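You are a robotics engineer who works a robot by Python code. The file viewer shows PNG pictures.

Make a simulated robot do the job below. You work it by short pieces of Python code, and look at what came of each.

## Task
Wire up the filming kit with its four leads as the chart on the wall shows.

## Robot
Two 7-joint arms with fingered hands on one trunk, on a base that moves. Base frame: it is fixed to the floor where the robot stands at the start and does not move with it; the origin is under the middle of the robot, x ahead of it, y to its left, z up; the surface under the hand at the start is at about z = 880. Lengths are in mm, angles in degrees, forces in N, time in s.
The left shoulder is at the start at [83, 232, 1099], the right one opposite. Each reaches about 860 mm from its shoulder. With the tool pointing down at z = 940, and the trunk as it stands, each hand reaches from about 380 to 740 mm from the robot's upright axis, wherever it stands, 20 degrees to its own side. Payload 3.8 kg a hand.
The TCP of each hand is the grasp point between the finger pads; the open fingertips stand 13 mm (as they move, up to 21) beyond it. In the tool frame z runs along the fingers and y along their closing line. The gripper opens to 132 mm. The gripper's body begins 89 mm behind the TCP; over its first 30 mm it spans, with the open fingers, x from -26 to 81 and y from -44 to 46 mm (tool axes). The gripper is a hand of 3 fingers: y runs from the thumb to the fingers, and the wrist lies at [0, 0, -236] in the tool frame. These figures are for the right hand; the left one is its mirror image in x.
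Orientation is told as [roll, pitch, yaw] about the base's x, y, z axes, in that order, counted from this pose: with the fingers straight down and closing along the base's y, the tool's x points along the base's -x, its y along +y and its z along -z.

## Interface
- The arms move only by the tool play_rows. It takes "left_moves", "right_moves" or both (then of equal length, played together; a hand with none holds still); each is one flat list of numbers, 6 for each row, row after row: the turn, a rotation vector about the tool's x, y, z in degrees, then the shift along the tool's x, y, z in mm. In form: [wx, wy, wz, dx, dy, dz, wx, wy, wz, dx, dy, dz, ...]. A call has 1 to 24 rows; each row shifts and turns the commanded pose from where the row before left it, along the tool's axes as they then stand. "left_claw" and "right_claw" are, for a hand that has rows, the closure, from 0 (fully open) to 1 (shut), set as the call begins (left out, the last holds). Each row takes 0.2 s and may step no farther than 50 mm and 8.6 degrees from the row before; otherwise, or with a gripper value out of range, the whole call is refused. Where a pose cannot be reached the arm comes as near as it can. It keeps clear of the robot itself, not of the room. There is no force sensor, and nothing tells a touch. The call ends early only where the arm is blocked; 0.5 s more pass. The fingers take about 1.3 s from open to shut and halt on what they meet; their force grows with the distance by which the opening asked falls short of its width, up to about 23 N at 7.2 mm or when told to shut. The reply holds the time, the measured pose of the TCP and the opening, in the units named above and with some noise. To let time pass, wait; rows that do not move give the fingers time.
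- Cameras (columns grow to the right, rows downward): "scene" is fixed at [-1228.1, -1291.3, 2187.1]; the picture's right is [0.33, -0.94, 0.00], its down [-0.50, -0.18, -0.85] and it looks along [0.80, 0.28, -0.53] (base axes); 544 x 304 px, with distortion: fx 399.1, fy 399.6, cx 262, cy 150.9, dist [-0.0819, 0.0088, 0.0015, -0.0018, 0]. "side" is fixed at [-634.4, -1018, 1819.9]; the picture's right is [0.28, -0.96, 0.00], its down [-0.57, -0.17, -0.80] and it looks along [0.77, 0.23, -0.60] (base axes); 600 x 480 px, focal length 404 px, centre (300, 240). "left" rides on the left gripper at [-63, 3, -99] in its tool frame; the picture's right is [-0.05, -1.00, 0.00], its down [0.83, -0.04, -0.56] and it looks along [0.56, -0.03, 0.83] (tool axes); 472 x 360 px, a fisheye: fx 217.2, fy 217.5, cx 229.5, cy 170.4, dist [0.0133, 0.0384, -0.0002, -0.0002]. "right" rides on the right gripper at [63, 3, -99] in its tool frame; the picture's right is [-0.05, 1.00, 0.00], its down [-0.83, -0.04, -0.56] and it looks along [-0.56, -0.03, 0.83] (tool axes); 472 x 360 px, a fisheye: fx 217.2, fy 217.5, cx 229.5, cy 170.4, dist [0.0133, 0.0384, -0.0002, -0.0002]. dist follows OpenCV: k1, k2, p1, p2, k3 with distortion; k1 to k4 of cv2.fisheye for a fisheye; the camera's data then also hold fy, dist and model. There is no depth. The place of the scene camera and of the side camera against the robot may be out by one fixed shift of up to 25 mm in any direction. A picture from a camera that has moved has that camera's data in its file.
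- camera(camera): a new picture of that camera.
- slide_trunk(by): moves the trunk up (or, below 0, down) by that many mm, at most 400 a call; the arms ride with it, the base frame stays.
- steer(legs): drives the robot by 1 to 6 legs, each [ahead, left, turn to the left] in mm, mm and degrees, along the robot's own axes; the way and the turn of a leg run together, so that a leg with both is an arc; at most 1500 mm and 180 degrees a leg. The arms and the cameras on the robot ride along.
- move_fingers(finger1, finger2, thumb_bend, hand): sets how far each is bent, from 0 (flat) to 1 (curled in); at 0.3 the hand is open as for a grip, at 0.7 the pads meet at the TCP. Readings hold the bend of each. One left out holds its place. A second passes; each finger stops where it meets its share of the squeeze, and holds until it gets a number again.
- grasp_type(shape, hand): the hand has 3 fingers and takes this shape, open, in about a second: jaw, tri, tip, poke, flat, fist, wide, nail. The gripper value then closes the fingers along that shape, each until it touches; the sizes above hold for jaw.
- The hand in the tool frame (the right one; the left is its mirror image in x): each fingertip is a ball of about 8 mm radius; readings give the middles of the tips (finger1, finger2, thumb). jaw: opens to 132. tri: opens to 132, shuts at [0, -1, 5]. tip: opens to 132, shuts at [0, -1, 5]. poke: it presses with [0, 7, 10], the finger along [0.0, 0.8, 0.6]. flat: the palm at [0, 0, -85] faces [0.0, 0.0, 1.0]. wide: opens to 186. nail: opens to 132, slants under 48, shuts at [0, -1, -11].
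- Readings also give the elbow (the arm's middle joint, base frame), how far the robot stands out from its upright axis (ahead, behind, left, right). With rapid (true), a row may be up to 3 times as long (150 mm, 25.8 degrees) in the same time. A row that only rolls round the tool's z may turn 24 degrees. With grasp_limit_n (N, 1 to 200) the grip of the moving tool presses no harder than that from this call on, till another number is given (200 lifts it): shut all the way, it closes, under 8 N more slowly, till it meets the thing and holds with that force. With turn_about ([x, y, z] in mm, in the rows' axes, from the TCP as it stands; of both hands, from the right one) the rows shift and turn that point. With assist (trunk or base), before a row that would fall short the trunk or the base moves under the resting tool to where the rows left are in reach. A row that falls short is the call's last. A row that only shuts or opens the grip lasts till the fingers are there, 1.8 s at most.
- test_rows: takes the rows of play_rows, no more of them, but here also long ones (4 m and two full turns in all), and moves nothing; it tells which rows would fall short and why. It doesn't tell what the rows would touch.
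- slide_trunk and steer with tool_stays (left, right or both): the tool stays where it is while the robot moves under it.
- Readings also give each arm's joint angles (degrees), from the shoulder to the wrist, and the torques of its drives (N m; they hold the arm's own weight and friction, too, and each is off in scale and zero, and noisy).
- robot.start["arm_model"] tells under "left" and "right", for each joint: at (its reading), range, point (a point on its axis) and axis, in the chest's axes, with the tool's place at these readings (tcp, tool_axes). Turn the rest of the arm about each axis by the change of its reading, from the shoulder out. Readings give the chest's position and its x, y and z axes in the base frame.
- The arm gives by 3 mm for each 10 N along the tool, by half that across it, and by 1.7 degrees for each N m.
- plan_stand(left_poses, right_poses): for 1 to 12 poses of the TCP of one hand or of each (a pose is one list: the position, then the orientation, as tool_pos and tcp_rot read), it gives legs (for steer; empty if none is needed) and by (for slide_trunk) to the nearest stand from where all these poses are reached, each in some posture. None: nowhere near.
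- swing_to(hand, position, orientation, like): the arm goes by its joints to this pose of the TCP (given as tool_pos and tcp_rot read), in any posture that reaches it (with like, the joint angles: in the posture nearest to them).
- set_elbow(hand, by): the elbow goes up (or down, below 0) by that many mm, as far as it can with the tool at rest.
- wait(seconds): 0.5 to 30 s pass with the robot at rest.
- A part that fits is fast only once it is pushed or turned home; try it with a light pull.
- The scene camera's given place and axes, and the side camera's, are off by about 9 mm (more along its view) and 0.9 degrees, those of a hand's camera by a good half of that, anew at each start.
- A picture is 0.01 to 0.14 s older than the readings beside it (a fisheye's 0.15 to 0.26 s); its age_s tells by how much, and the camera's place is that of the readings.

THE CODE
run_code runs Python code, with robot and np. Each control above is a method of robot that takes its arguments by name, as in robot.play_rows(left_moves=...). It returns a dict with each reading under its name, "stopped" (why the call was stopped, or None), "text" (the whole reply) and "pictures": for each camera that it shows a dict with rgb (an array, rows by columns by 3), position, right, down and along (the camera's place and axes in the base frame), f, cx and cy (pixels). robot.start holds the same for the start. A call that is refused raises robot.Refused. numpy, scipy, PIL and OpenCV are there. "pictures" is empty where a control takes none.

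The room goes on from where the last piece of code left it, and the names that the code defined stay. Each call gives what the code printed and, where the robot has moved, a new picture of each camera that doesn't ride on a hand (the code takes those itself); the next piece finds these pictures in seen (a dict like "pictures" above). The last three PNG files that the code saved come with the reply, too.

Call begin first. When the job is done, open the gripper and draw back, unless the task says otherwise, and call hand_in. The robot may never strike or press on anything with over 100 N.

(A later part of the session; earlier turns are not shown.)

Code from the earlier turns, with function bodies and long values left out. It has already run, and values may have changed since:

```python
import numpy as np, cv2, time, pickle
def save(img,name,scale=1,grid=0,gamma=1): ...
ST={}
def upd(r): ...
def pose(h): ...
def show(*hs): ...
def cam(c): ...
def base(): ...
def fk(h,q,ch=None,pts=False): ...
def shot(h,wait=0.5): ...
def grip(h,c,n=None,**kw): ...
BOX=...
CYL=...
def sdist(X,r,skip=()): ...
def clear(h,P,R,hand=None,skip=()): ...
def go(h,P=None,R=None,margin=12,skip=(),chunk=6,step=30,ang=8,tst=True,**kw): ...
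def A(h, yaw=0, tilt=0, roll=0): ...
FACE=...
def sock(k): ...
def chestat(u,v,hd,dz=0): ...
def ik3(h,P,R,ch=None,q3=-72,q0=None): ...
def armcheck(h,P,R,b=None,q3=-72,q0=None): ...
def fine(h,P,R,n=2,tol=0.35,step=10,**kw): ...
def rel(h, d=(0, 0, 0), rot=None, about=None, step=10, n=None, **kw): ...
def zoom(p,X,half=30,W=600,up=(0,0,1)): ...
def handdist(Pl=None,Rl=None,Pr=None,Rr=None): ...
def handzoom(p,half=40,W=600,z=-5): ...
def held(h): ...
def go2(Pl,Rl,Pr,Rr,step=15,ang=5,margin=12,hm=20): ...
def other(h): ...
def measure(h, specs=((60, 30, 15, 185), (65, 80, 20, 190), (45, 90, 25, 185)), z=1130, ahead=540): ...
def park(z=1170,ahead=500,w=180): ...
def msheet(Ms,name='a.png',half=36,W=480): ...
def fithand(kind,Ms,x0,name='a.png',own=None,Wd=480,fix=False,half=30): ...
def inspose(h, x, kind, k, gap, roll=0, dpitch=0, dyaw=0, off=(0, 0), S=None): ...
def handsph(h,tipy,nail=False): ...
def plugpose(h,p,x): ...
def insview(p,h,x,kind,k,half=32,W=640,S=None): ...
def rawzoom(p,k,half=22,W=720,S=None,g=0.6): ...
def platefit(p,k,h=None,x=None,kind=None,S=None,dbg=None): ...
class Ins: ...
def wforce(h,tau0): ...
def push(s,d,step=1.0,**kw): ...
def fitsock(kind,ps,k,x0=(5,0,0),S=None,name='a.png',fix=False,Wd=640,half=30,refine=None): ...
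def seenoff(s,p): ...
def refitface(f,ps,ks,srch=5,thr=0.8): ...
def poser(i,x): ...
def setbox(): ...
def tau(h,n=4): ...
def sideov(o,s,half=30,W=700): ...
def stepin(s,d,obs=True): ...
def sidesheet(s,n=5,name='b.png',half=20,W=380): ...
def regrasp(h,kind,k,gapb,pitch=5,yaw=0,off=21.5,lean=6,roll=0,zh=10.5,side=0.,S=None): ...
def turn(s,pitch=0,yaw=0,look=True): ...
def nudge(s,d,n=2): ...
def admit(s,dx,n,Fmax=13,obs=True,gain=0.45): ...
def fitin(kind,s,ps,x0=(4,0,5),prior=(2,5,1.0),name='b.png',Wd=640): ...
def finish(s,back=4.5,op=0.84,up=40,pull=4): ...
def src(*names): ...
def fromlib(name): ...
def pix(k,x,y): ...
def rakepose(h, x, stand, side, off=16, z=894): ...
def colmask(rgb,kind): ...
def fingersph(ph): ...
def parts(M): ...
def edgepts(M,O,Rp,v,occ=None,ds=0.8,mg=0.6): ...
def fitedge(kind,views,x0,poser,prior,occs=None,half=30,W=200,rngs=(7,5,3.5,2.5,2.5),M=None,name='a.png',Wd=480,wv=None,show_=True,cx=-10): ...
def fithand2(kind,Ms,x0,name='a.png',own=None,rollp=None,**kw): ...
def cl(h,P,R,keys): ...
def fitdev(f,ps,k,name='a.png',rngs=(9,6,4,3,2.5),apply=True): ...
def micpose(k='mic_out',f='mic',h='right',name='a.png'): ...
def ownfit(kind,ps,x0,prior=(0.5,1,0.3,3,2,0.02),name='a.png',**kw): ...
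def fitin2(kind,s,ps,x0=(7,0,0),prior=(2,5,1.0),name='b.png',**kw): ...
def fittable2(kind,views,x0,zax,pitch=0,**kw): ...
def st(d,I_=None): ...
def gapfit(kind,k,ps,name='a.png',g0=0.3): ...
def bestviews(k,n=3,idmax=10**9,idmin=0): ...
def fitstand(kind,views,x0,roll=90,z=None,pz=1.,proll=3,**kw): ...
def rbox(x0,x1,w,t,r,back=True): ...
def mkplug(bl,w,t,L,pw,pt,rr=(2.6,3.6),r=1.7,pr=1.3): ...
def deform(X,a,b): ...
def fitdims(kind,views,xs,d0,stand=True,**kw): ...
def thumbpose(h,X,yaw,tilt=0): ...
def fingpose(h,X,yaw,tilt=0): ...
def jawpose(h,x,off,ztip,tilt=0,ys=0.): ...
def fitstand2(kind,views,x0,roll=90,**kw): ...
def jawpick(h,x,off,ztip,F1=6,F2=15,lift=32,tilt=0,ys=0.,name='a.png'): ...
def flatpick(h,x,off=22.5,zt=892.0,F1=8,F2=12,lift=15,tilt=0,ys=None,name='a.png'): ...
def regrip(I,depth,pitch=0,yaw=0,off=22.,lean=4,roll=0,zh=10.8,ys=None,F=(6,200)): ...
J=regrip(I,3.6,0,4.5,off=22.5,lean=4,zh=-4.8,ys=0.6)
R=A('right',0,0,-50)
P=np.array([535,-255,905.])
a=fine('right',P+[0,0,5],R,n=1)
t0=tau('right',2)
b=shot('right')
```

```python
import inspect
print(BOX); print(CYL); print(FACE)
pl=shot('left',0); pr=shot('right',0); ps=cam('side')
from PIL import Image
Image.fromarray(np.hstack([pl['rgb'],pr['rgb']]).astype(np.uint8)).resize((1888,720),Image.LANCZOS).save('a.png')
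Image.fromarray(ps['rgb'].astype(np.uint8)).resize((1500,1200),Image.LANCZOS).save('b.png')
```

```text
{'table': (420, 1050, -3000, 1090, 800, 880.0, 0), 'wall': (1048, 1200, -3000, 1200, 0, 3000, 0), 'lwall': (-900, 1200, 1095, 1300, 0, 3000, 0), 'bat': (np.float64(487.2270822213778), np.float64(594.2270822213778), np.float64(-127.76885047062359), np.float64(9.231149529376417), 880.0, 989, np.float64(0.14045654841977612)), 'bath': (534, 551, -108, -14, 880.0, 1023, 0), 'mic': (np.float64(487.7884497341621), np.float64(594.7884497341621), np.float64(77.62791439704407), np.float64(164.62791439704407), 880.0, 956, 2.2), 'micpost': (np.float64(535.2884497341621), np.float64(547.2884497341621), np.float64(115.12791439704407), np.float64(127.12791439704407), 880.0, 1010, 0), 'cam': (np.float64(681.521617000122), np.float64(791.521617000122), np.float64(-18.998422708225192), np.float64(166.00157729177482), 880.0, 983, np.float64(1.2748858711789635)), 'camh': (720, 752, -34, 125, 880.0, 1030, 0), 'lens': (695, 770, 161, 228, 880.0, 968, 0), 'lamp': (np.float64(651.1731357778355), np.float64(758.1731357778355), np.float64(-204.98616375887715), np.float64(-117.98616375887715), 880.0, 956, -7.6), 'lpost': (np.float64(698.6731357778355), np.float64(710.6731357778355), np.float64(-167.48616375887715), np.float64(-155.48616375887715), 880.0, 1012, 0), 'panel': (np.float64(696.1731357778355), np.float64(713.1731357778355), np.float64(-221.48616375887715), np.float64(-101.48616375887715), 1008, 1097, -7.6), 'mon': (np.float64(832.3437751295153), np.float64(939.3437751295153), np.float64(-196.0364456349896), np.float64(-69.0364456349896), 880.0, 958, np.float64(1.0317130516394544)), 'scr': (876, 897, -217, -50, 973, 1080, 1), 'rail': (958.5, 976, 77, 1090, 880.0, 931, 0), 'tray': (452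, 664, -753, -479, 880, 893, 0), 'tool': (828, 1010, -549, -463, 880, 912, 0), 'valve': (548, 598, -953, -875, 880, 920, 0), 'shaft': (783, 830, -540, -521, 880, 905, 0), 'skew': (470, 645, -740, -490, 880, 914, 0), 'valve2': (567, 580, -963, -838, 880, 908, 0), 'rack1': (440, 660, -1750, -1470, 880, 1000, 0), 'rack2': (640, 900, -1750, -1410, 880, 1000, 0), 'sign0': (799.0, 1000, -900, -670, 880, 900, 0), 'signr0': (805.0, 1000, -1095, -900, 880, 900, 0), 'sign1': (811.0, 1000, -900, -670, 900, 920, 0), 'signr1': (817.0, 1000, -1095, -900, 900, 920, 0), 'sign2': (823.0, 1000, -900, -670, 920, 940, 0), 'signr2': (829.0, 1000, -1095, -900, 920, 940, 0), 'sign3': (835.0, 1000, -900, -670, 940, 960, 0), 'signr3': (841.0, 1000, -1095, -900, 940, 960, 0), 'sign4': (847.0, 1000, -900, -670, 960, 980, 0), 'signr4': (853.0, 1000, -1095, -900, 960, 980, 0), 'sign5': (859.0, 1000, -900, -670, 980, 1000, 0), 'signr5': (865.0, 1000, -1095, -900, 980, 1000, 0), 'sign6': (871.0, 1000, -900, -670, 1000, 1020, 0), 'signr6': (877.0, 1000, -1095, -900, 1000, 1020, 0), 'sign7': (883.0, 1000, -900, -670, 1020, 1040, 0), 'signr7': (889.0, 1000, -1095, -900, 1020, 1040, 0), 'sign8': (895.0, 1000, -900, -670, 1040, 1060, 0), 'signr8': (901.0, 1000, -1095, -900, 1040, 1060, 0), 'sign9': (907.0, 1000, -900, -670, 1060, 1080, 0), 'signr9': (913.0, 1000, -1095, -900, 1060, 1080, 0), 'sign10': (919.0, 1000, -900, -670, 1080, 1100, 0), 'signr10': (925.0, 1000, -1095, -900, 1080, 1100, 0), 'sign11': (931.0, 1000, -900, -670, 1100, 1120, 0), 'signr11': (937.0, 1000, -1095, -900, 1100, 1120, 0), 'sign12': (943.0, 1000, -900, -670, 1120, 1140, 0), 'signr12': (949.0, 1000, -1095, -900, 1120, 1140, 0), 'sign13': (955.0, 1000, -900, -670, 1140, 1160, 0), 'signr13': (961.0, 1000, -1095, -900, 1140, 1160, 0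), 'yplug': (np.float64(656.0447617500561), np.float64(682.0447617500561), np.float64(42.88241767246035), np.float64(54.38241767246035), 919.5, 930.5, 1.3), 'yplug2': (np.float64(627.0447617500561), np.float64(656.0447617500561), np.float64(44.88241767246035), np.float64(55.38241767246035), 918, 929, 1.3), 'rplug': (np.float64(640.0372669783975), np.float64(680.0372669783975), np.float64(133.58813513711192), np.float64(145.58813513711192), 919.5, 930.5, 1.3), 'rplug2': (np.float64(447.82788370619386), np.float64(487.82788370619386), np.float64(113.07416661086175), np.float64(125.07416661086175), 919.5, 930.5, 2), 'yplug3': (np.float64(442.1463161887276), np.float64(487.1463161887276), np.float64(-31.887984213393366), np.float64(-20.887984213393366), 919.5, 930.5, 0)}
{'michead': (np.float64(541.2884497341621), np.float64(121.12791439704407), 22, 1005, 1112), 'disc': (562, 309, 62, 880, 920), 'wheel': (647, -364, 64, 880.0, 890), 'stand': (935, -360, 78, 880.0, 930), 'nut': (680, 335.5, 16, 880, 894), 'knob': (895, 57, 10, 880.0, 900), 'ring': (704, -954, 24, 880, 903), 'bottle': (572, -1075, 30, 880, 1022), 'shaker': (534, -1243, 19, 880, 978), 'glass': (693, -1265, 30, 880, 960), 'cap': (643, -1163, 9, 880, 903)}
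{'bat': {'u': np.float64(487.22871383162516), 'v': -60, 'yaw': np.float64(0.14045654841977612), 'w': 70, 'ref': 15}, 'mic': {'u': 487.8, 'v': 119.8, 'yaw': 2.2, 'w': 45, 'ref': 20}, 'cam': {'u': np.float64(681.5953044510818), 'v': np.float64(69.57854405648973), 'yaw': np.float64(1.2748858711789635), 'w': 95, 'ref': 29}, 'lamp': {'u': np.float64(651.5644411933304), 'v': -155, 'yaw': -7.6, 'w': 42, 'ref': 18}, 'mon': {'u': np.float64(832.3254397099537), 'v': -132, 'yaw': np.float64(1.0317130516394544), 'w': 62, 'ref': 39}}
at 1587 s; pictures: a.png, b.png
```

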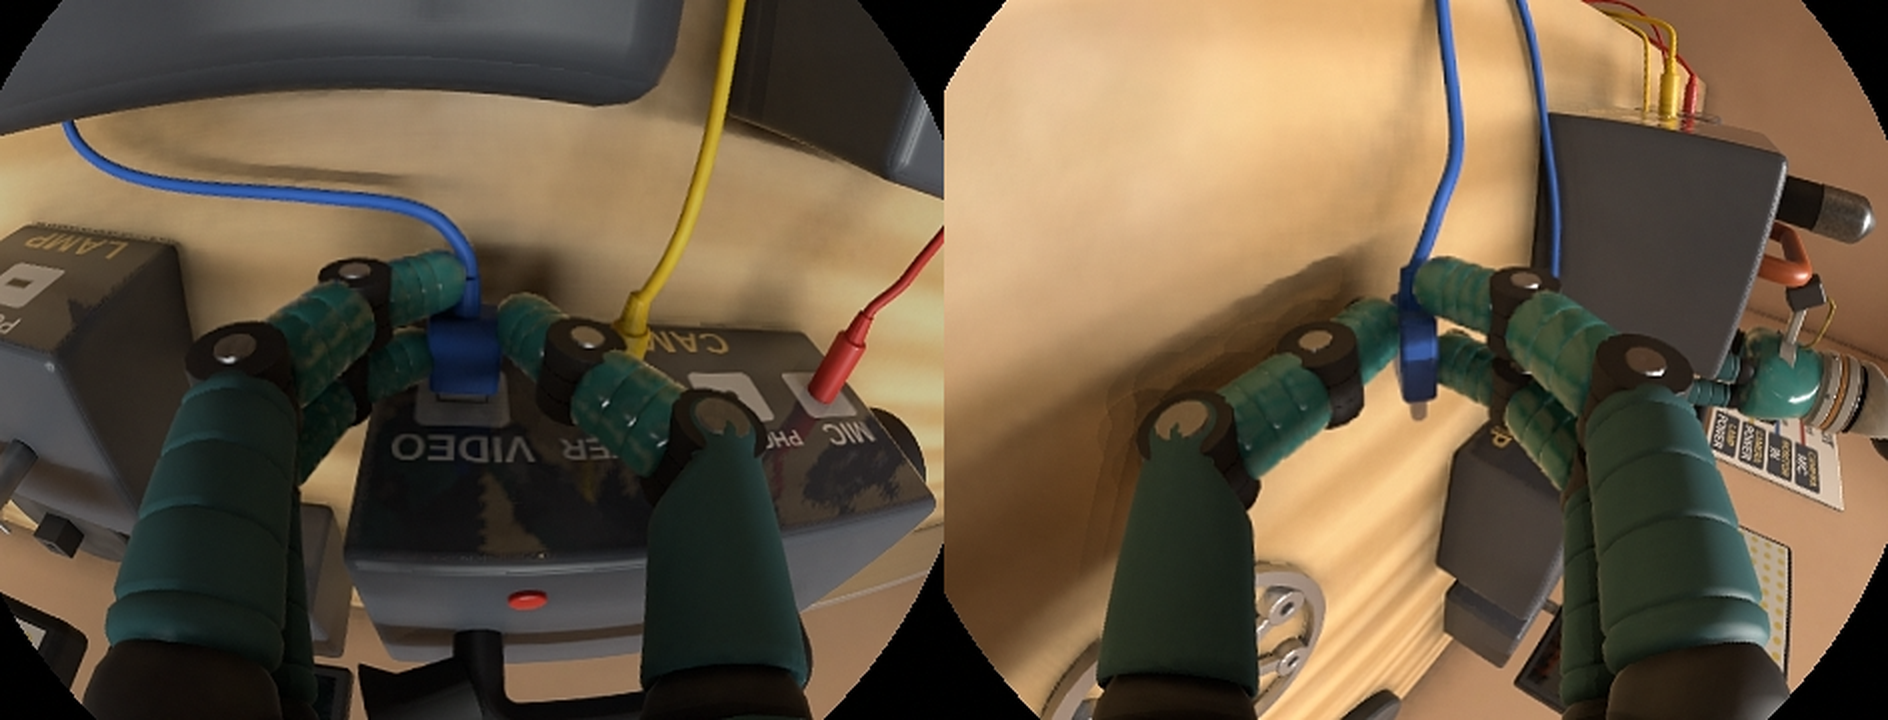

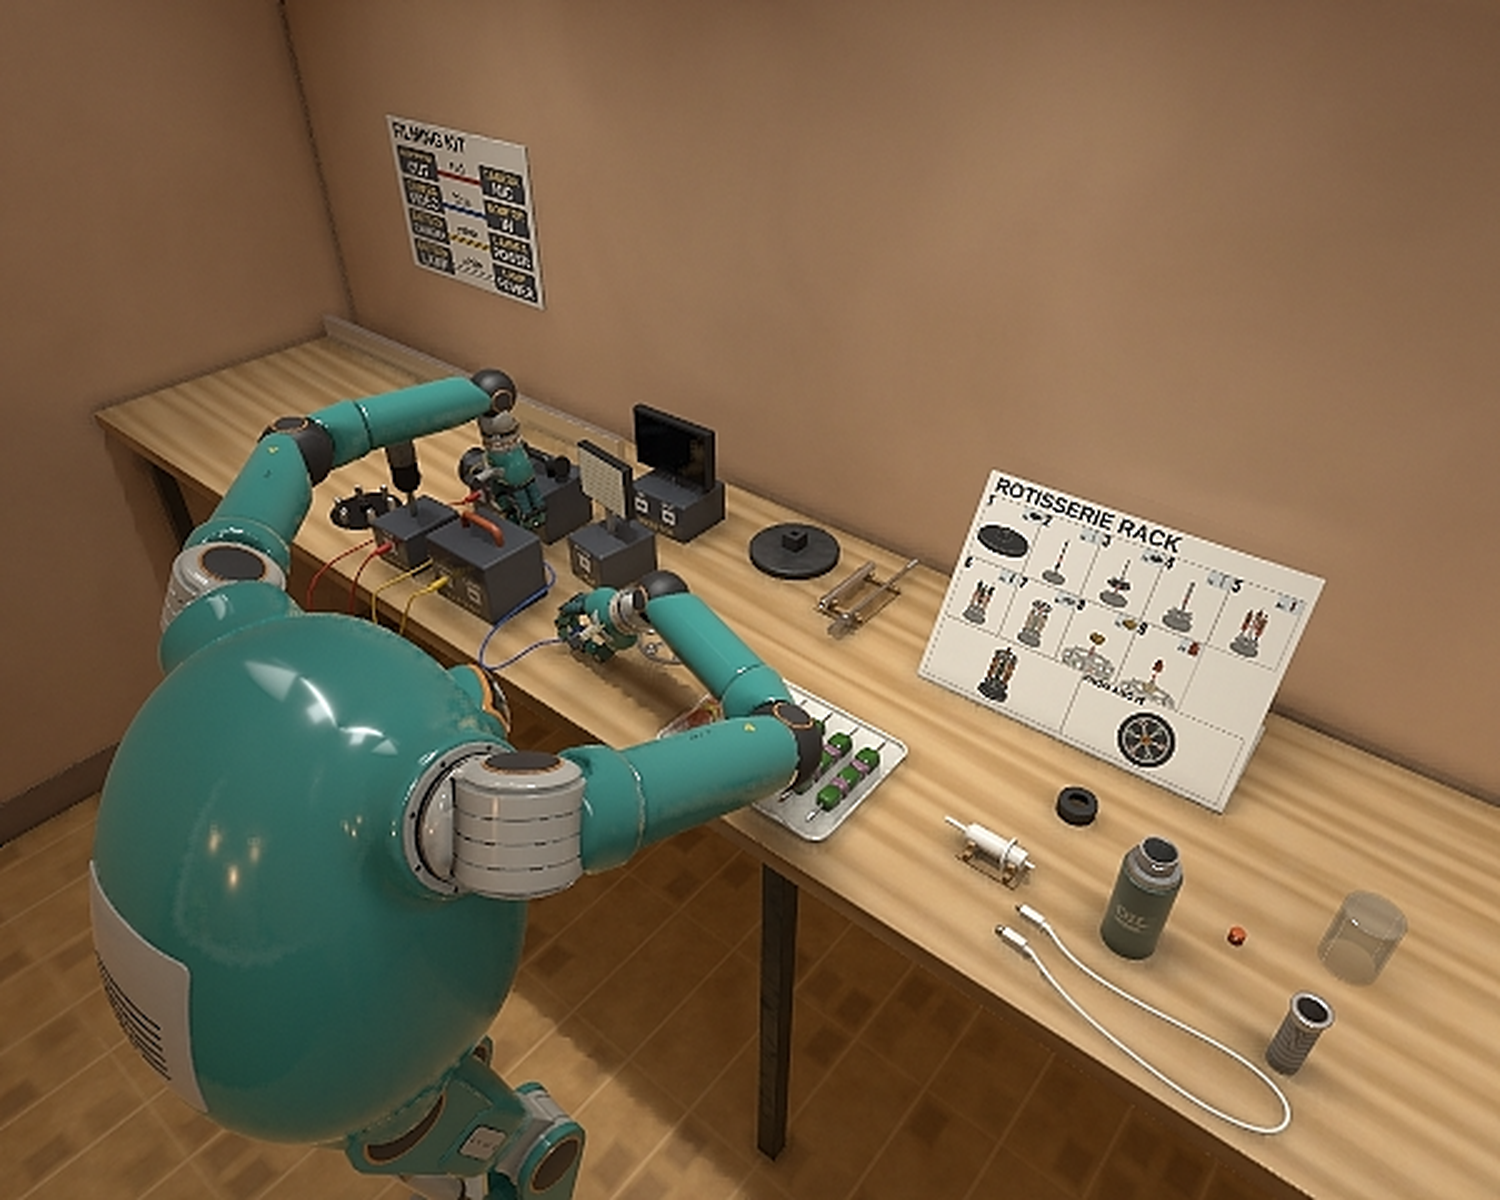

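```python
rel('right',[0,0,-1.5],step=2)
upd(robot.move_fingers(finger1=0.58,finger2=0.58,hand='right'))
a=shot('right'); print(ST['right_fingertips'],ST['right_bend'])
rel('right',[0,-14,1],step=3)
b=shot('right')
save(np.hstack([handzoom(p,45,700)['rgb'] for p in (a,b)]),'a.png',gamma=0.7)
```

```text
[[12.1, 28.4, 4.6], [-11.6, 28.4, 6.5], [-0.3, -9.2, 3.7]] [0.57, 0.57, 0.7]
at 1591 s; pictures: scene, side, a.png
```

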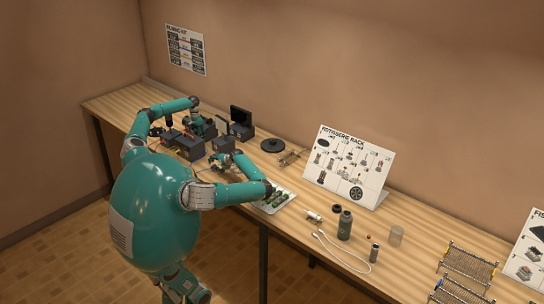

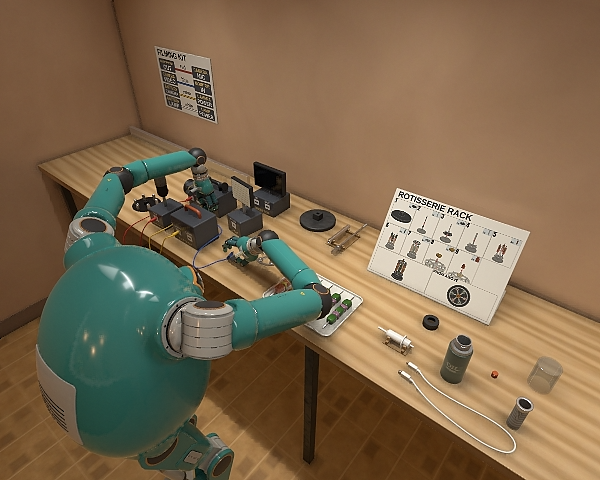

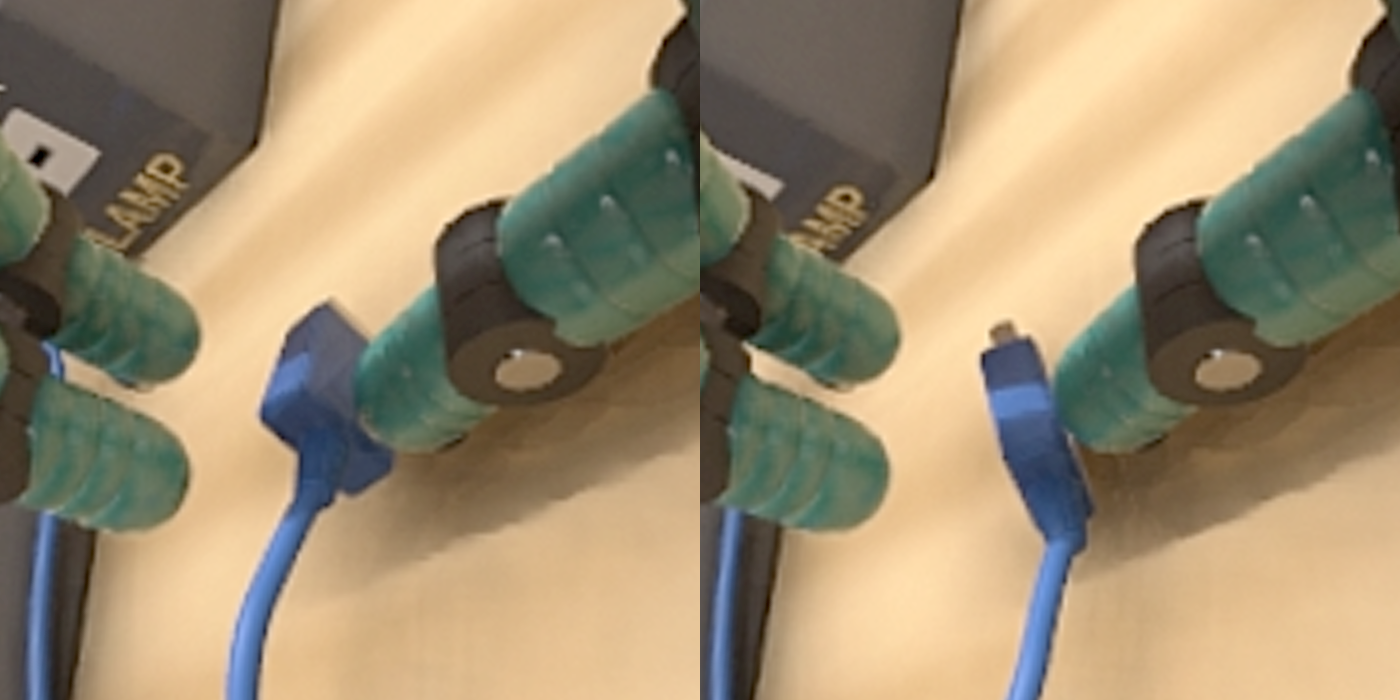

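```python
rel('right',[0,-10,0],step=3)
a=shot('right')
rel('right',[0,-12,0],step=3)
b=shot('right')
save(np.hstack([handzoom(p,45,700)['rgb'] for p in (a,b)]),'a.png',gamma=0.7)
print(pose('right')[0])
```

```text
[ 534.69514517 -291.98972881  904.1       ]
at 1595 s; pictures: scene, side, a.png
```

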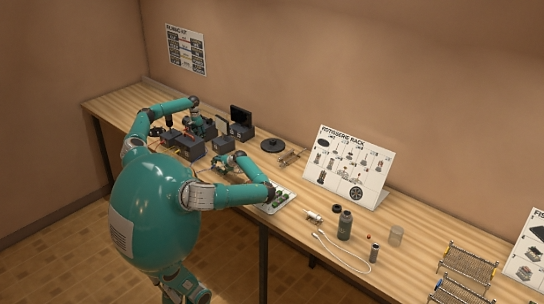

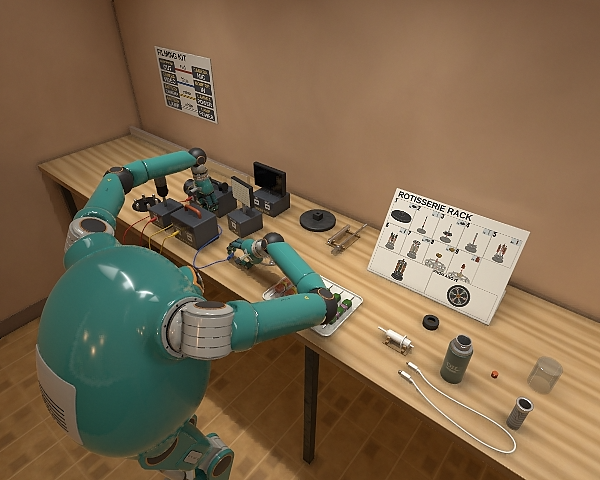

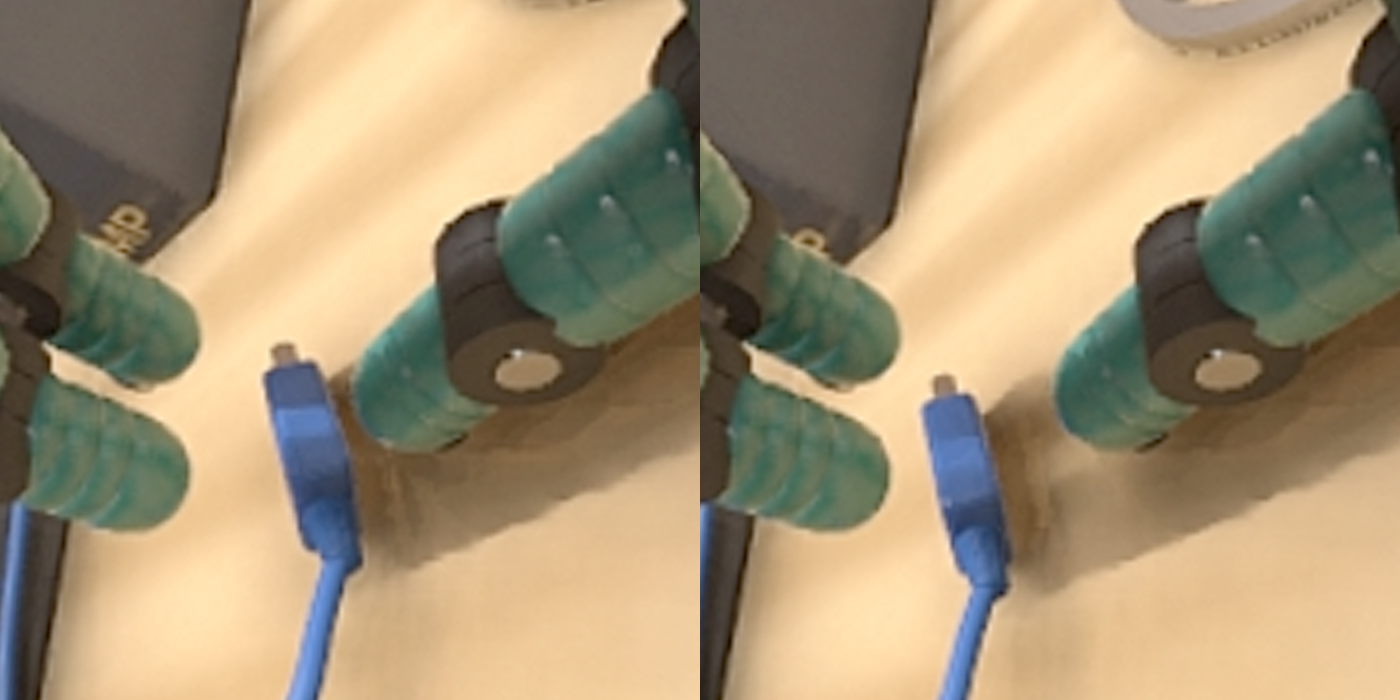

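```python
rel('right',[0,-10,45],step=8)
a=shot('right')
go('right',[520,-290,975],A('right',0,0,0))
b=shot('right')
go('right',[525,-250,940],A('right',0,0,0))
c=shot('right')
X=np.array([545,-252,888.])
save(np.hstack([zoom(p,X,40,600)['rgb'] for p in (a,b,c)]),'a.png',gamma=0.7)
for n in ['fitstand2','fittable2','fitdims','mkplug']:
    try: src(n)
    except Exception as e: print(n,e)
```

```text
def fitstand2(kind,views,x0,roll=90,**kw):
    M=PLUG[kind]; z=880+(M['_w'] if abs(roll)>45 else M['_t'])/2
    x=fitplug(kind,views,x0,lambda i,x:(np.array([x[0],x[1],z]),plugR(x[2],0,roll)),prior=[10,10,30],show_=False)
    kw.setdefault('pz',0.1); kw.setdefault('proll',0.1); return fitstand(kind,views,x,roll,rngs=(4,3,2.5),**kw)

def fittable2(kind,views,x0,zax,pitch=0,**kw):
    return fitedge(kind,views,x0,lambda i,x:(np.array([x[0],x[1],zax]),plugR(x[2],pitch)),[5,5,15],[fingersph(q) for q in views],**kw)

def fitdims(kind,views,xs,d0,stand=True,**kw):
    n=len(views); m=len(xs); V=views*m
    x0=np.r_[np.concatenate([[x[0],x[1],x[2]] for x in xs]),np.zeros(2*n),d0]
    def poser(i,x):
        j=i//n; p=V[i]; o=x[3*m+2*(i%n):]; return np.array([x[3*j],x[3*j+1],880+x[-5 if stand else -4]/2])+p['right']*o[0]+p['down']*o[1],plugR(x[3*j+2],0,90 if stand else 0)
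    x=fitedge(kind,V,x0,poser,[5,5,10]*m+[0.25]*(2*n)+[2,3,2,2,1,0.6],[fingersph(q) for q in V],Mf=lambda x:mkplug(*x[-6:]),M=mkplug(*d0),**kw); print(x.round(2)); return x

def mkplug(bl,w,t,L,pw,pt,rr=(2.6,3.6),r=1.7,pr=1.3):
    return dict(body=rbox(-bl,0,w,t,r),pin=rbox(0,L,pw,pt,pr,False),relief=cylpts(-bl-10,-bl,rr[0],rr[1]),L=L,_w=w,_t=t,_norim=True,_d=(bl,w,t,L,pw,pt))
at 1601 s; pictures: scene, side, a.png
```

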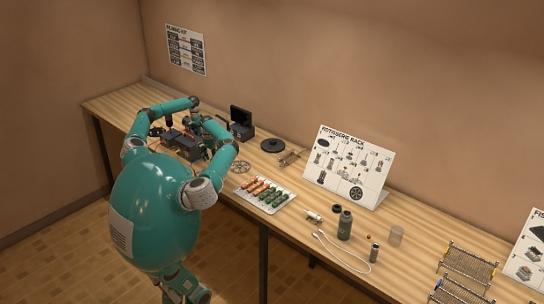

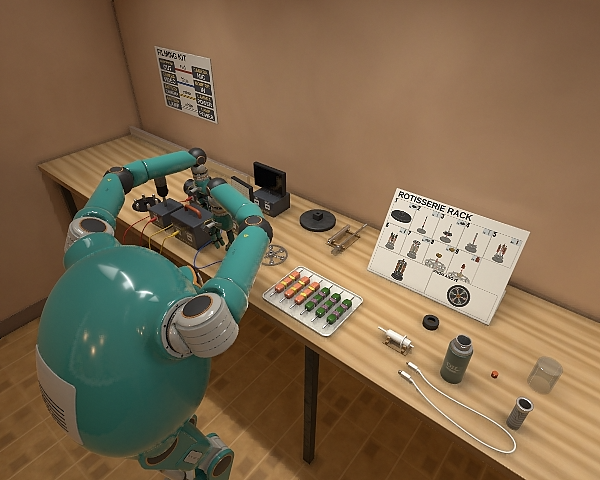

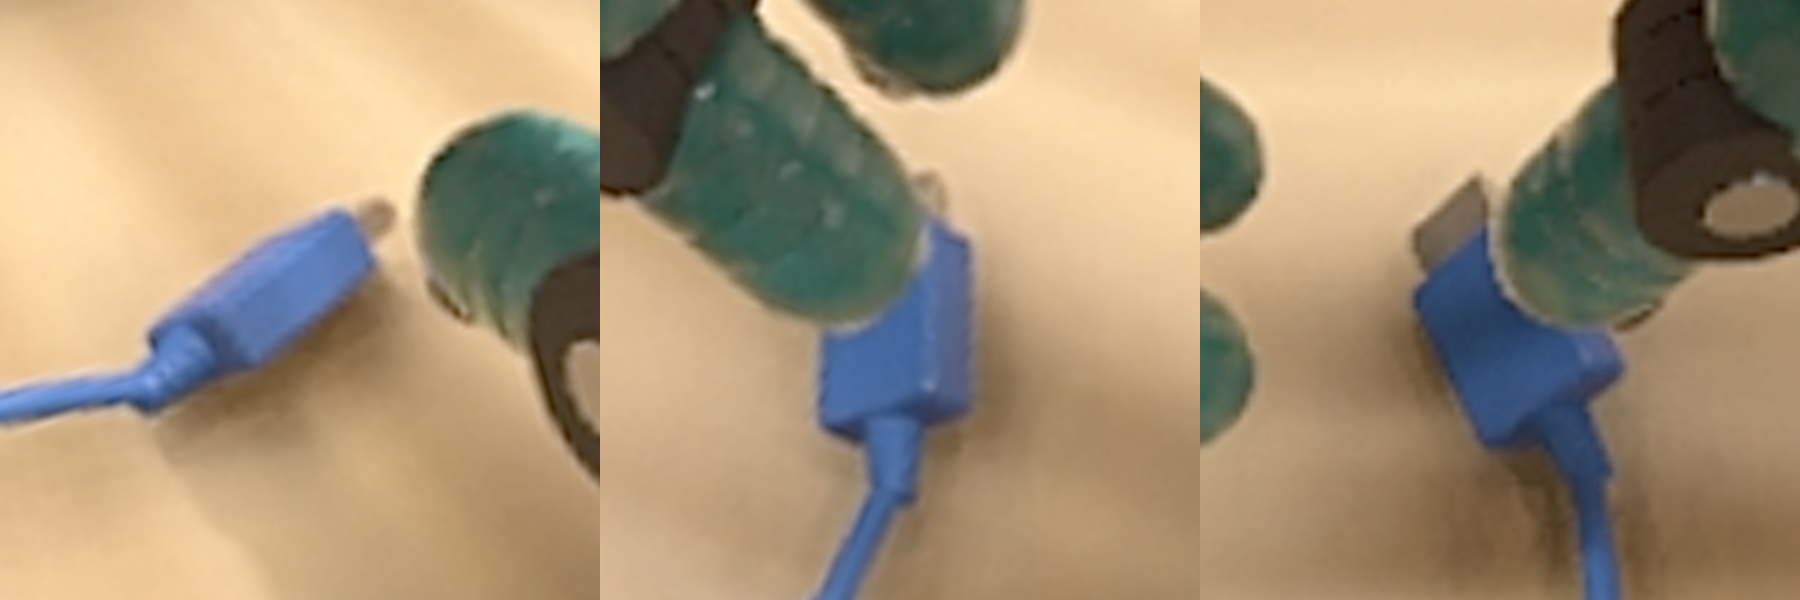

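```python
for n in ['armcheck','drive','Ins','go','clear','sdist','armsph','allsph','handsph','curhand','regrasp','inspose','wforce','fitin2','gapfit','tryview']:
    ok=False
    for f in (src,fromlib):
        try:
            r=f(n); 
            if r: print(r)
            ok=True; break
        except Exception as e: pass
    if not ok: print(n,'no source')
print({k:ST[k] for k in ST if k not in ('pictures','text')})
```

```text
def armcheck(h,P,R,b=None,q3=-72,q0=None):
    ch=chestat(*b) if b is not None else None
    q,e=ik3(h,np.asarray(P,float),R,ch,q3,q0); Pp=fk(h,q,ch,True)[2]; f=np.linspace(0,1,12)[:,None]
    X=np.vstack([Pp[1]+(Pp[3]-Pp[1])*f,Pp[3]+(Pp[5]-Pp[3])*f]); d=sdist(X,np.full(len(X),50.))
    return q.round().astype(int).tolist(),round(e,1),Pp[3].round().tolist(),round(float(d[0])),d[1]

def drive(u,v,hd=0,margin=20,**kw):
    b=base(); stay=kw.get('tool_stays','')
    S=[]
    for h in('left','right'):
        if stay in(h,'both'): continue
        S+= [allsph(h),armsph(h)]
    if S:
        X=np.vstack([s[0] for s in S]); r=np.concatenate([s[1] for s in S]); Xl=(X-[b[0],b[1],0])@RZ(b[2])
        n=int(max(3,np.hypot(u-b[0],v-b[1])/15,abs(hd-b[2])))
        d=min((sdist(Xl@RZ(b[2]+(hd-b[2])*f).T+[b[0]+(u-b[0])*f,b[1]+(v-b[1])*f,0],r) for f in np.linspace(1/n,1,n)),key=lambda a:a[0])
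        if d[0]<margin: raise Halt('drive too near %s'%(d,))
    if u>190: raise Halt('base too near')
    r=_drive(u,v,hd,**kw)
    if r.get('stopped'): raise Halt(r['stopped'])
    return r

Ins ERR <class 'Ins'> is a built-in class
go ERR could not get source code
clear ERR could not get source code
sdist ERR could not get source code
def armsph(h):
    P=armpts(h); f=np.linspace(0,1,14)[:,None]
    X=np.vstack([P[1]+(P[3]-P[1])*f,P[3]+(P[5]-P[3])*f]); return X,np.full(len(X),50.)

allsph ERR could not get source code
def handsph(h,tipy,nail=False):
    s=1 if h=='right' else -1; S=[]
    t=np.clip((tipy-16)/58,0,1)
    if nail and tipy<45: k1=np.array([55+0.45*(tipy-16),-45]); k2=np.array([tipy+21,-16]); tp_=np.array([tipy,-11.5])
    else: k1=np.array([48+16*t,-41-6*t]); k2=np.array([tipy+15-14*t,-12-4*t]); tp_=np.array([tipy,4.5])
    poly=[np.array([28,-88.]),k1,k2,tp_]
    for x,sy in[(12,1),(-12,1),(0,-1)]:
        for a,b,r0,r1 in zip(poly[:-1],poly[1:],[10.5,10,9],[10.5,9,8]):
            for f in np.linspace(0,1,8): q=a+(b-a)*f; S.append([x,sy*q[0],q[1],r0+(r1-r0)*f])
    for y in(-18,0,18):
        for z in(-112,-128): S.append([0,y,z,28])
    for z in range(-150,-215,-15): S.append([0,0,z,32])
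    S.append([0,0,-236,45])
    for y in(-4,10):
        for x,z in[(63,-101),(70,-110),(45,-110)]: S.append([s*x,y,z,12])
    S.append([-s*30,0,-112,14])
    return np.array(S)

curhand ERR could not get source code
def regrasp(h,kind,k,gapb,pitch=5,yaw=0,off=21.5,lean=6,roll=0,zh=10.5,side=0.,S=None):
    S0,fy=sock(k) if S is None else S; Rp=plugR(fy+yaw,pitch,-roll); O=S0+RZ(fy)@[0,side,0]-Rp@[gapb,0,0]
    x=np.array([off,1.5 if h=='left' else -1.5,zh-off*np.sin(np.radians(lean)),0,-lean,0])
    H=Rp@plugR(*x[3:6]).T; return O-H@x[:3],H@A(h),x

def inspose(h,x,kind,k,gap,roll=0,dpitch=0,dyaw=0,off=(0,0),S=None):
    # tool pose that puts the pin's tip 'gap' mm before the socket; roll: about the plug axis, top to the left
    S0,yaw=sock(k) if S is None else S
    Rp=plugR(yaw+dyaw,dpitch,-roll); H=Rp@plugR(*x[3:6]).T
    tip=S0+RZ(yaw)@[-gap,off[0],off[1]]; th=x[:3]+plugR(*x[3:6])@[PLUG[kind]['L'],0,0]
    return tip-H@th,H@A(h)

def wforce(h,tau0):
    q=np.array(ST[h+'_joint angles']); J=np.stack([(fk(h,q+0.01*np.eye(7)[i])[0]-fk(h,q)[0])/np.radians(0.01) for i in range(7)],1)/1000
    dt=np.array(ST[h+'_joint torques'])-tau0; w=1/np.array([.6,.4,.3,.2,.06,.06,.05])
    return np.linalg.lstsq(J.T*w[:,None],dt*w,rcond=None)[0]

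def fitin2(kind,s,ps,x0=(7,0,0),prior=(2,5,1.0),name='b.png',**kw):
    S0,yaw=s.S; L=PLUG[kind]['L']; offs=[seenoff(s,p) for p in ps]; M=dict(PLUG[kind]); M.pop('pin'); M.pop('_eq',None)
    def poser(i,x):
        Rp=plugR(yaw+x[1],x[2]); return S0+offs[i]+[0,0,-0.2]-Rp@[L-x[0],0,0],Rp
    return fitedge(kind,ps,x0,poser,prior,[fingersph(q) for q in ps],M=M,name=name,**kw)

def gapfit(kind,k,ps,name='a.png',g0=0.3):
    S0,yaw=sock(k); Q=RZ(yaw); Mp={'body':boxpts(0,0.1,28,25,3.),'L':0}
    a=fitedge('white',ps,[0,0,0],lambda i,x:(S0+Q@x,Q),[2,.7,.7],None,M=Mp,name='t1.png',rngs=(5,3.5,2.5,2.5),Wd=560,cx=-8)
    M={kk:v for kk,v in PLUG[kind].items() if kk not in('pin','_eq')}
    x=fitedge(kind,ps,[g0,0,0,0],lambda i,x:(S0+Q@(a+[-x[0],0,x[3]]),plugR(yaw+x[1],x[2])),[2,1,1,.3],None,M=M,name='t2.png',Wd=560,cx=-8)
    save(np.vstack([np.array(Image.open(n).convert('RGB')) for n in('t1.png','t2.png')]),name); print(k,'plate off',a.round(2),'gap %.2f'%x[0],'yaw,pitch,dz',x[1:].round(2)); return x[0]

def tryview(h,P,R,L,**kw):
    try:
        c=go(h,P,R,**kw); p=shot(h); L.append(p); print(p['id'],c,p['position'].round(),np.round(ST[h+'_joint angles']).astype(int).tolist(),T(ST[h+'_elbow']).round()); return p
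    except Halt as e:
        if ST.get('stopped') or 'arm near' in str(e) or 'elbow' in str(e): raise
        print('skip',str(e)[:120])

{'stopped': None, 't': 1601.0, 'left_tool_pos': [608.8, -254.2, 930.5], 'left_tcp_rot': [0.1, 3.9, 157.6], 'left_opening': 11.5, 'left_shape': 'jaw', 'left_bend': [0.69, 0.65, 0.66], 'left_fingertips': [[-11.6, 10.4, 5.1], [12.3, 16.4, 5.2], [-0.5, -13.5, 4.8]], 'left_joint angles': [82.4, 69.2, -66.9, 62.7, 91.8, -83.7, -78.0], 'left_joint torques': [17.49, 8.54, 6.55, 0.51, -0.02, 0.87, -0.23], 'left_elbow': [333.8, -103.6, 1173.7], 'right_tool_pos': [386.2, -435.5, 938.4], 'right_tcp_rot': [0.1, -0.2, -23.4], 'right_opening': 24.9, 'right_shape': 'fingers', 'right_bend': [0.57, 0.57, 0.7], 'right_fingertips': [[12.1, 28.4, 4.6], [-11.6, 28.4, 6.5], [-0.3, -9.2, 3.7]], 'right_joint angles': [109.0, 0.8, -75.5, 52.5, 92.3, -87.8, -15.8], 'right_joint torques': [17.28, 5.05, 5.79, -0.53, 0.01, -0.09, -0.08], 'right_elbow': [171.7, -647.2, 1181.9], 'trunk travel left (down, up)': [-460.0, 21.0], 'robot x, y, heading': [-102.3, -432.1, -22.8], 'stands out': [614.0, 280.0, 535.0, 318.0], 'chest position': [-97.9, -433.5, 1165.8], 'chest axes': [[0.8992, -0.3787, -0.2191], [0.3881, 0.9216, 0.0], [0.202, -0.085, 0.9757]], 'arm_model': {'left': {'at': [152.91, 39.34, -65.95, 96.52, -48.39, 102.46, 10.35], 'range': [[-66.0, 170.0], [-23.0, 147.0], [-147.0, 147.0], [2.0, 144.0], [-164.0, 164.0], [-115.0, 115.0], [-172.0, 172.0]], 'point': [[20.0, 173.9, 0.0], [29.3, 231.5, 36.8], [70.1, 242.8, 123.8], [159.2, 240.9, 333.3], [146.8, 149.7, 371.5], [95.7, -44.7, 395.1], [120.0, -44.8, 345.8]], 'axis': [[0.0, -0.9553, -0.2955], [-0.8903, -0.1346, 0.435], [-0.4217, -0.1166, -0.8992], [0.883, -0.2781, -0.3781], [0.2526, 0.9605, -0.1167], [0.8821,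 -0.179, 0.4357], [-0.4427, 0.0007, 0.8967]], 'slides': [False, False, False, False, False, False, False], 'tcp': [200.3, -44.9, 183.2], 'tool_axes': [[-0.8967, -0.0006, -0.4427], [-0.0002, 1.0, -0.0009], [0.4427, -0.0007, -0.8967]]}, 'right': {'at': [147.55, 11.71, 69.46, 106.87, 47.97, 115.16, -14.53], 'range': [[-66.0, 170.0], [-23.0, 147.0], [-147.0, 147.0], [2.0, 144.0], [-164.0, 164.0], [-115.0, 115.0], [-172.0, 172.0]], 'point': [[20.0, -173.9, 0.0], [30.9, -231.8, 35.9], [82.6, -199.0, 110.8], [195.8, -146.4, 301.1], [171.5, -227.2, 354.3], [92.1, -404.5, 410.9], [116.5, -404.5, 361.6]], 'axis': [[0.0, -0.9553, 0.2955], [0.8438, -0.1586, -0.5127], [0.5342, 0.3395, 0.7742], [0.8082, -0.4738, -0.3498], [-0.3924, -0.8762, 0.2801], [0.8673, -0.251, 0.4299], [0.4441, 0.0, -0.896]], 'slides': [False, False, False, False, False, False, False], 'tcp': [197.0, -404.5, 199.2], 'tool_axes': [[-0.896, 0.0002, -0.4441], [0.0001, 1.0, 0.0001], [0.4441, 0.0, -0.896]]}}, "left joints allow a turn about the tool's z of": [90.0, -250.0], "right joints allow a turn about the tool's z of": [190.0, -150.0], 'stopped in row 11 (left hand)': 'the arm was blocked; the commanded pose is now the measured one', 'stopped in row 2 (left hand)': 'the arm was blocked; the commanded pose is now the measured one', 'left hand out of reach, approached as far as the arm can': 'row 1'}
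at 1601 s; pictures: none, as the robot has not moved
```

```python
def armS(h,P,R,b,q3=-72,hand=(8.5,False)):
    ch=chestat(*b); q,e=ik3(h,np.asarray(P,float),R,ch,q3,None); Pp=fk(h,q,ch,True)[2]; f=np.linspace(0,1,12)[:,None]
    X=np.vstack([Pp[1]+(Pp[3]-Pp[1])*f,Pp[3]+(Pp[5]-Pp[3])*f]); S=handsph(h,*hand); Y=np.asarray(P,float)+S[:,:3]@R.T
    return q,e,X,Y,S[:,3]
def both(Pl,Rl,Pr,Rr,b,skipr=(),hl=(13,False),hr=(8.5,False)):
    ql,el,Xl,Yl,rl=armS('left',Pl,Rl,b,hand=hl); qr,er,Xr,Yr,rr=armS('right',Pr,Rr,b,hand=hr)
    L_=np.vstack([Xl,Yl]); Lr=np.r_[np.full(len(Xl),50.),rl]; R_=np.vstack([Xr,Yr]); Rr_=np.r_[np.full(len(Xr),50.),rr]
    d=(np.linalg.norm(L_[:,None]-R_[None],axis=2)-Lr[:,None]-Rr_[None]).min()
    dl=sdist(Xl,np.full(len(Xl),50.)); dr=sdist(Xr,np.full(len(Xr),50.))
    return dict(ql=ql.round().astype(int).tolist(),el=round(el,1),qr=qr.round().astype(int).tolist(),er=round(er,1),d=round(d),al=(round(dl[0]),dl[1]),ar=(round(dr[0]),dr[1]))
Pl,Rl=pose('left')
for yaw,tilt,roll in [(0,0,-25),(0,-8,-25),(0,0,-35),(20,0,-25),(40,0,-15)]:
    Pr=np.array([815,8,962.]); Rr=A('right',yaw,tilt,roll)
    print((yaw,tilt,roll),clear('right',Pr,Rr,hand=(8.5,False),skip=('cam',)),clear('right',Pr,Rr,hand=(8.5,False)))
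    for b in [(185,-170,0),(185,-110,0),(170,-150,12),(160,-200,20)]:
        print('   ',b,both(Pl,Rl,Pr,Rr,b))
```

```text
(0, 0, -25) (10.3, 'camh', [63, -4, -101]) (1.4, 'cam', [12, 24, -12])
    (185, -170, 0) {'ql': [89, 62, -72, 107, 88, -84, -24], 'el': np.float64(0.0), 'qr': [108, -1, -74, 11, 112, -72, -59], 'er': np.float64(29.4), 'd': 49, 'al': (14, 'michead'), 'ar': (27, 'panel')}
    (185, -110, 0) {'ql': [92, 52, -72, 104, 86, -86, -18], 'el': np.float64(0.0), 'qr': [107, 3, -74, 11, 113, -76, -63], 'er': np.float64(8.8), 'd': 49, 'al': (15, 'michead'), 'ar': (30, 'panel')}
    (170, -150, 12) {'ql': [95, 40, -72, 89, 86, -87, -32], 'el': np.float64(0.0), 'qr': [102, 20, -72, 29, 108, -74, -51], 'er': np.float64(0.0), 'd': 49, 'al': (6, 'michead'), 'ar': (29, 'panel')}
    (160, -200, 20) {'ql': [96, 33, -72, 78, 86, -87, -45], 'el': np.float64(0.0), 'qr': [100, 24, -72, 30, 107, -72, -47], 'er': np.float64(0.0), 'd': 49, 'al': (6, 'michead'), 'ar': (29, 'panel')}
(0, -8, -25) (5.3, 'scr', [-30, 0, -112]) (1.7, 'cam', [12, 8, 4])
    (185, -170, 0) {'ql': [89, 62, -72, 107, 88, -84, -24], 'el': np.float64(0.0), 'qr': [108, 0, -74, 11, 116, -76, -61], 'er': np.float64(52.0), 'd': 66, 'al': (14, 'michead'), 'ar': (26, 'panel')}
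    (185, -110, 0) {'ql': [92, 52, -72, 104, 86, -86, -18], 'el': np.float64(0.0), 'qr': [107, 4, -76, 11, 118, -81, -65], 'er': np.float64(32.5), 'd': 66, 'al': (15, 'michead'), 'ar': (28, 'panel')}
    (170, -150, 12) {'ql': [95, 40, -72, 89, 86, -87, -32], 'el': np.float64(0.0), 'qr': [104, 13, -74, 11, 116, -81, -62], 'er': np.float64(17.2), 'd': 66, 'al': (6, 'michead'), 'ar': (28, 'panel')}
    (160, -200, 20) {'ql': [96, 33, -72, 78, 86, -87, -45], 'el': np.float64(0.0), 'qr': [103, 17, -74, 11, 116, -80, -59], 'er': np.float64(16.0), 'd': 66, 'al': (6, 'michead'), 'ar': (28, 'panel')}
(0, 0, -35) (9.9, 'camh', [63, 10, -101]) (1.4, 'cam', [12, 21, -10])
    (185, -170, 0) {'ql': [89, 62, -72, 107, 88, -84, -24], 'el': np.float64(0.0), 'qr': [106, 1, -75, 11, 123, -68, -65], 'er': np.float64(17.3), 'd': 56, 'al': (14, 'michead'), 'ar': (11, 'panel')}
    (185, -110, 0) {'ql': [92, 52, -72, 104, 86, -86, -18], 'el': np.float64(0.0), 'qr': [103, 9, -72, 19, 119, -72, -66], 'er': np.float64(0.0), 'd': 56, 'al': (15, 'michead'), 'ar': (13, 'panel')}
    (170, -150, 12) {'ql': [95, 40, -72, 89, 86, -87, -32], 'el': np.float64(0.0), 'qr': [97, 28, -72, 42, 114, -64, -51], 'er': np.float64(0.0), 'd': 56, 'al': (6, 'michead'), 'ar': (13, 'panel')}
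    (160, -200, 20) {'ql': [96, 33, -72, 78, 86, -87, -45], 'el': np.float64(0.0), 'qr': [96, 33, -72, 44, 113, -62, -46], 'er': np.float64(0.0), 'd': 56, 'al': (6, 'michead'), 'ar': (14, 'panel')}
(20, 0, -25) (7.6, 'scr', [0, -18, -128]) (-3.6, 'cam', [12, 24, -12])
    (185, -170, 0) {'ql': [89, 62, -72, 107, 88, -84, -24], 'el': np.float64(0.0), 'qr': [108, -1, -73, 11, 114, -77, -78], 'er': np.float64(54.7), 'd': 73, 'al': (14, 'michead'), 'ar': (28, 'panel')}
    (185, -110, 0) {'ql': [92, 52, -72, 104, 86, -86, -18], 'el': np.float64(0.0), 'qr': [107, 4, -76, 11, 118, -81, -83], 'er': np.float64(34.9), 'd': 62, 'al': (15, 'michead'), 'ar': (30, 'panel')}
    (170, -150, 12) {'ql': [95, 40, -72, 89, 86, -87, -32], 'el': np.float64(0.0), 'qr': [104, 12, -75, 11, 116, -82, -80], 'er': np.float64(19.7), 'd': 71, 'al': (6, 'michead'), 'ar': (30, 'panel')}
    (160, -200, 20) {'ql': [96, 33, -72, 78, 86, -87, -45], 'el': np.float64(0.0), 'qr': [103, 17, -74, 11, 115, -81, -76], 'er': np.float64(18.7), 'd': 73, 'al': (6, 'michead'), 'ar': (29, 'panel')}
(40, 0, -15) (5.4, 'scr', [0, -18, -128]) (-8.6, 'cam', [12, 24, -12])
    (185, -170, 0) {'ql': [89, 62, -72, 107, 88, -84, -24], 'el': np.float64(0.0), 'qr': [110, -3, -74, 11, 106, -82, -94], 'er': np.float64(75.5), 'd': 45, 'al': (14, 'michead'), 'ar': (40, 'panel')}
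    (185, -110, 0) {'ql': [92, 52, -72, 104, 86, -86, -18], 'el': np.float64(0.0), 'qr': [109, 1, -74, 11, 106, -86, -98], 'er': np.float64(53.5), 'd': 34, 'al': (15, 'michead'), 'ar': (42, 'panel')}
    (170, -150, 12) {'ql': [95, 40, -72, 89, 86, -87, -32], 'el': np.float64(0.0), 'qr': [107, 10, -75, 11, 107, -87, -95], 'er': np.float64(40.1), 'd': 42, 'al': (6, 'michead'), 'ar': (41, 'panel')}
    (160, -200, 20) {'ql': [96, 33, -72, 78, 86, -87, -45], 'el': np.float64(0.0), 'qr': [105, 14, -75, 11, 106, -86, -91], 'er': np.float64(40.8), 'd': 52, 'al': (6, 'michead'), 'ar': (41, 'panel')}
at 1601 s; pictures: none, as the robot has not moved
```

```python
go('right',[520,-330,1150],A('right',0,0,0))
upd(robot.grasp_type(shape='jaw',hand='right')); grip('right',1.0,grasp_limit_n=200)
print(ST['right_fingertips'])
p0=shot('left'); PJ,RJ=pose('left'); print(J.x if hasattr(J,'x') else None, [a for a in dir(J) if not a.startswith('_')])
for i in range(6):
    st((-2,0,0),J)
p1=shot('left')
save(np.hstack([handzoom(p,38,700)['rgb'] for p in (p0,p1)]),'a.png',gamma=0.6)
print(ST['left_fingertips'])
```

```text
[[13.0, 2.2, 4.7], [-11.8, 3.4, 5.7], [0.1, -4.5, 2.8]]
[22.5         0.6        -6.36952066  0.         -4.          0.        ] ['P', 'R', 'S', 'dpitch', 'dyaw', 'f', 'h', 'k', 'kind', 'log', 'look', 'n', 'nudge', 'off', 'p', 'push', 'roll', 'sheet', 'target', 'tau0', 'tipm', 'tipv', 'to', 'turn', 'x']
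tip(depth,left,up): est [ 6.77 -0.29  0.53] seen [ 5.83  0.88 -1.94] read [ 8.51 -0.3   0.52] plate [1.32 5.3 ] rms 6 vis 0.12 open 11.4
   step (-2, 0, 0) F [-1.9  1.   0.3]
tip(depth,left,up): est [ 4.77 -0.29  0.53] seen [ 4.3   1.85 -0.94] read [ 5.68 -0.72  0.27] plate [2.64 2.63] rms 4 vis 0.18 open 11.4
   step (-2, 0, 0) F [-5.6  1.5  0.5]
tip(depth,left,up): est [ 2.77 -0.29  0.53] seen [ 0.98  0.3  -1.93] read [ 1.73 -1.97 -1.32] plate [2.32 1.33] rms 8 vis 0.34 open 11.4
   step (-2, 0, 0) F [-0.   0.2  0.9]
tip(depth,left,up): est [ 0.77 -0.29  0.53] seen [-1.09  1.23 -1.3 ] read [ 0.56 -0.71  0.28] plate [2.03 3.2 ] rms 8 vis 0.31 open 11.4
   step (-2, 0, 0) F [0.3 0.1 0.8]
tip(depth,left,up): est [-1.23 -0.29  0.53] seen [-2.8   0.54 -1.34] read [-1.38 -1.34  0.03] plate [1.96 2.72] rms 9 vis 0.38 open 11.4
   step (-2, 0, 0) F [ 0.3 -0.1  0.4]
tip(depth,left,up): est [-3.23 -0.29  0.53] seen [-3.54  0.63 -1.95] read [-2.59 -1.53 -1.07] plate [2.22 1.77] rms 11 vis 0.45 open 11.4
   step (-2, 0, 0) F [ 0.2 -0.   0.3]
[[-11.6, 10.4, 5.1], [12.3, 16.4, 5.2], [-0.5, -13.5, 4.8]]
at 1626 s; pictures: scene, side, a.png
```

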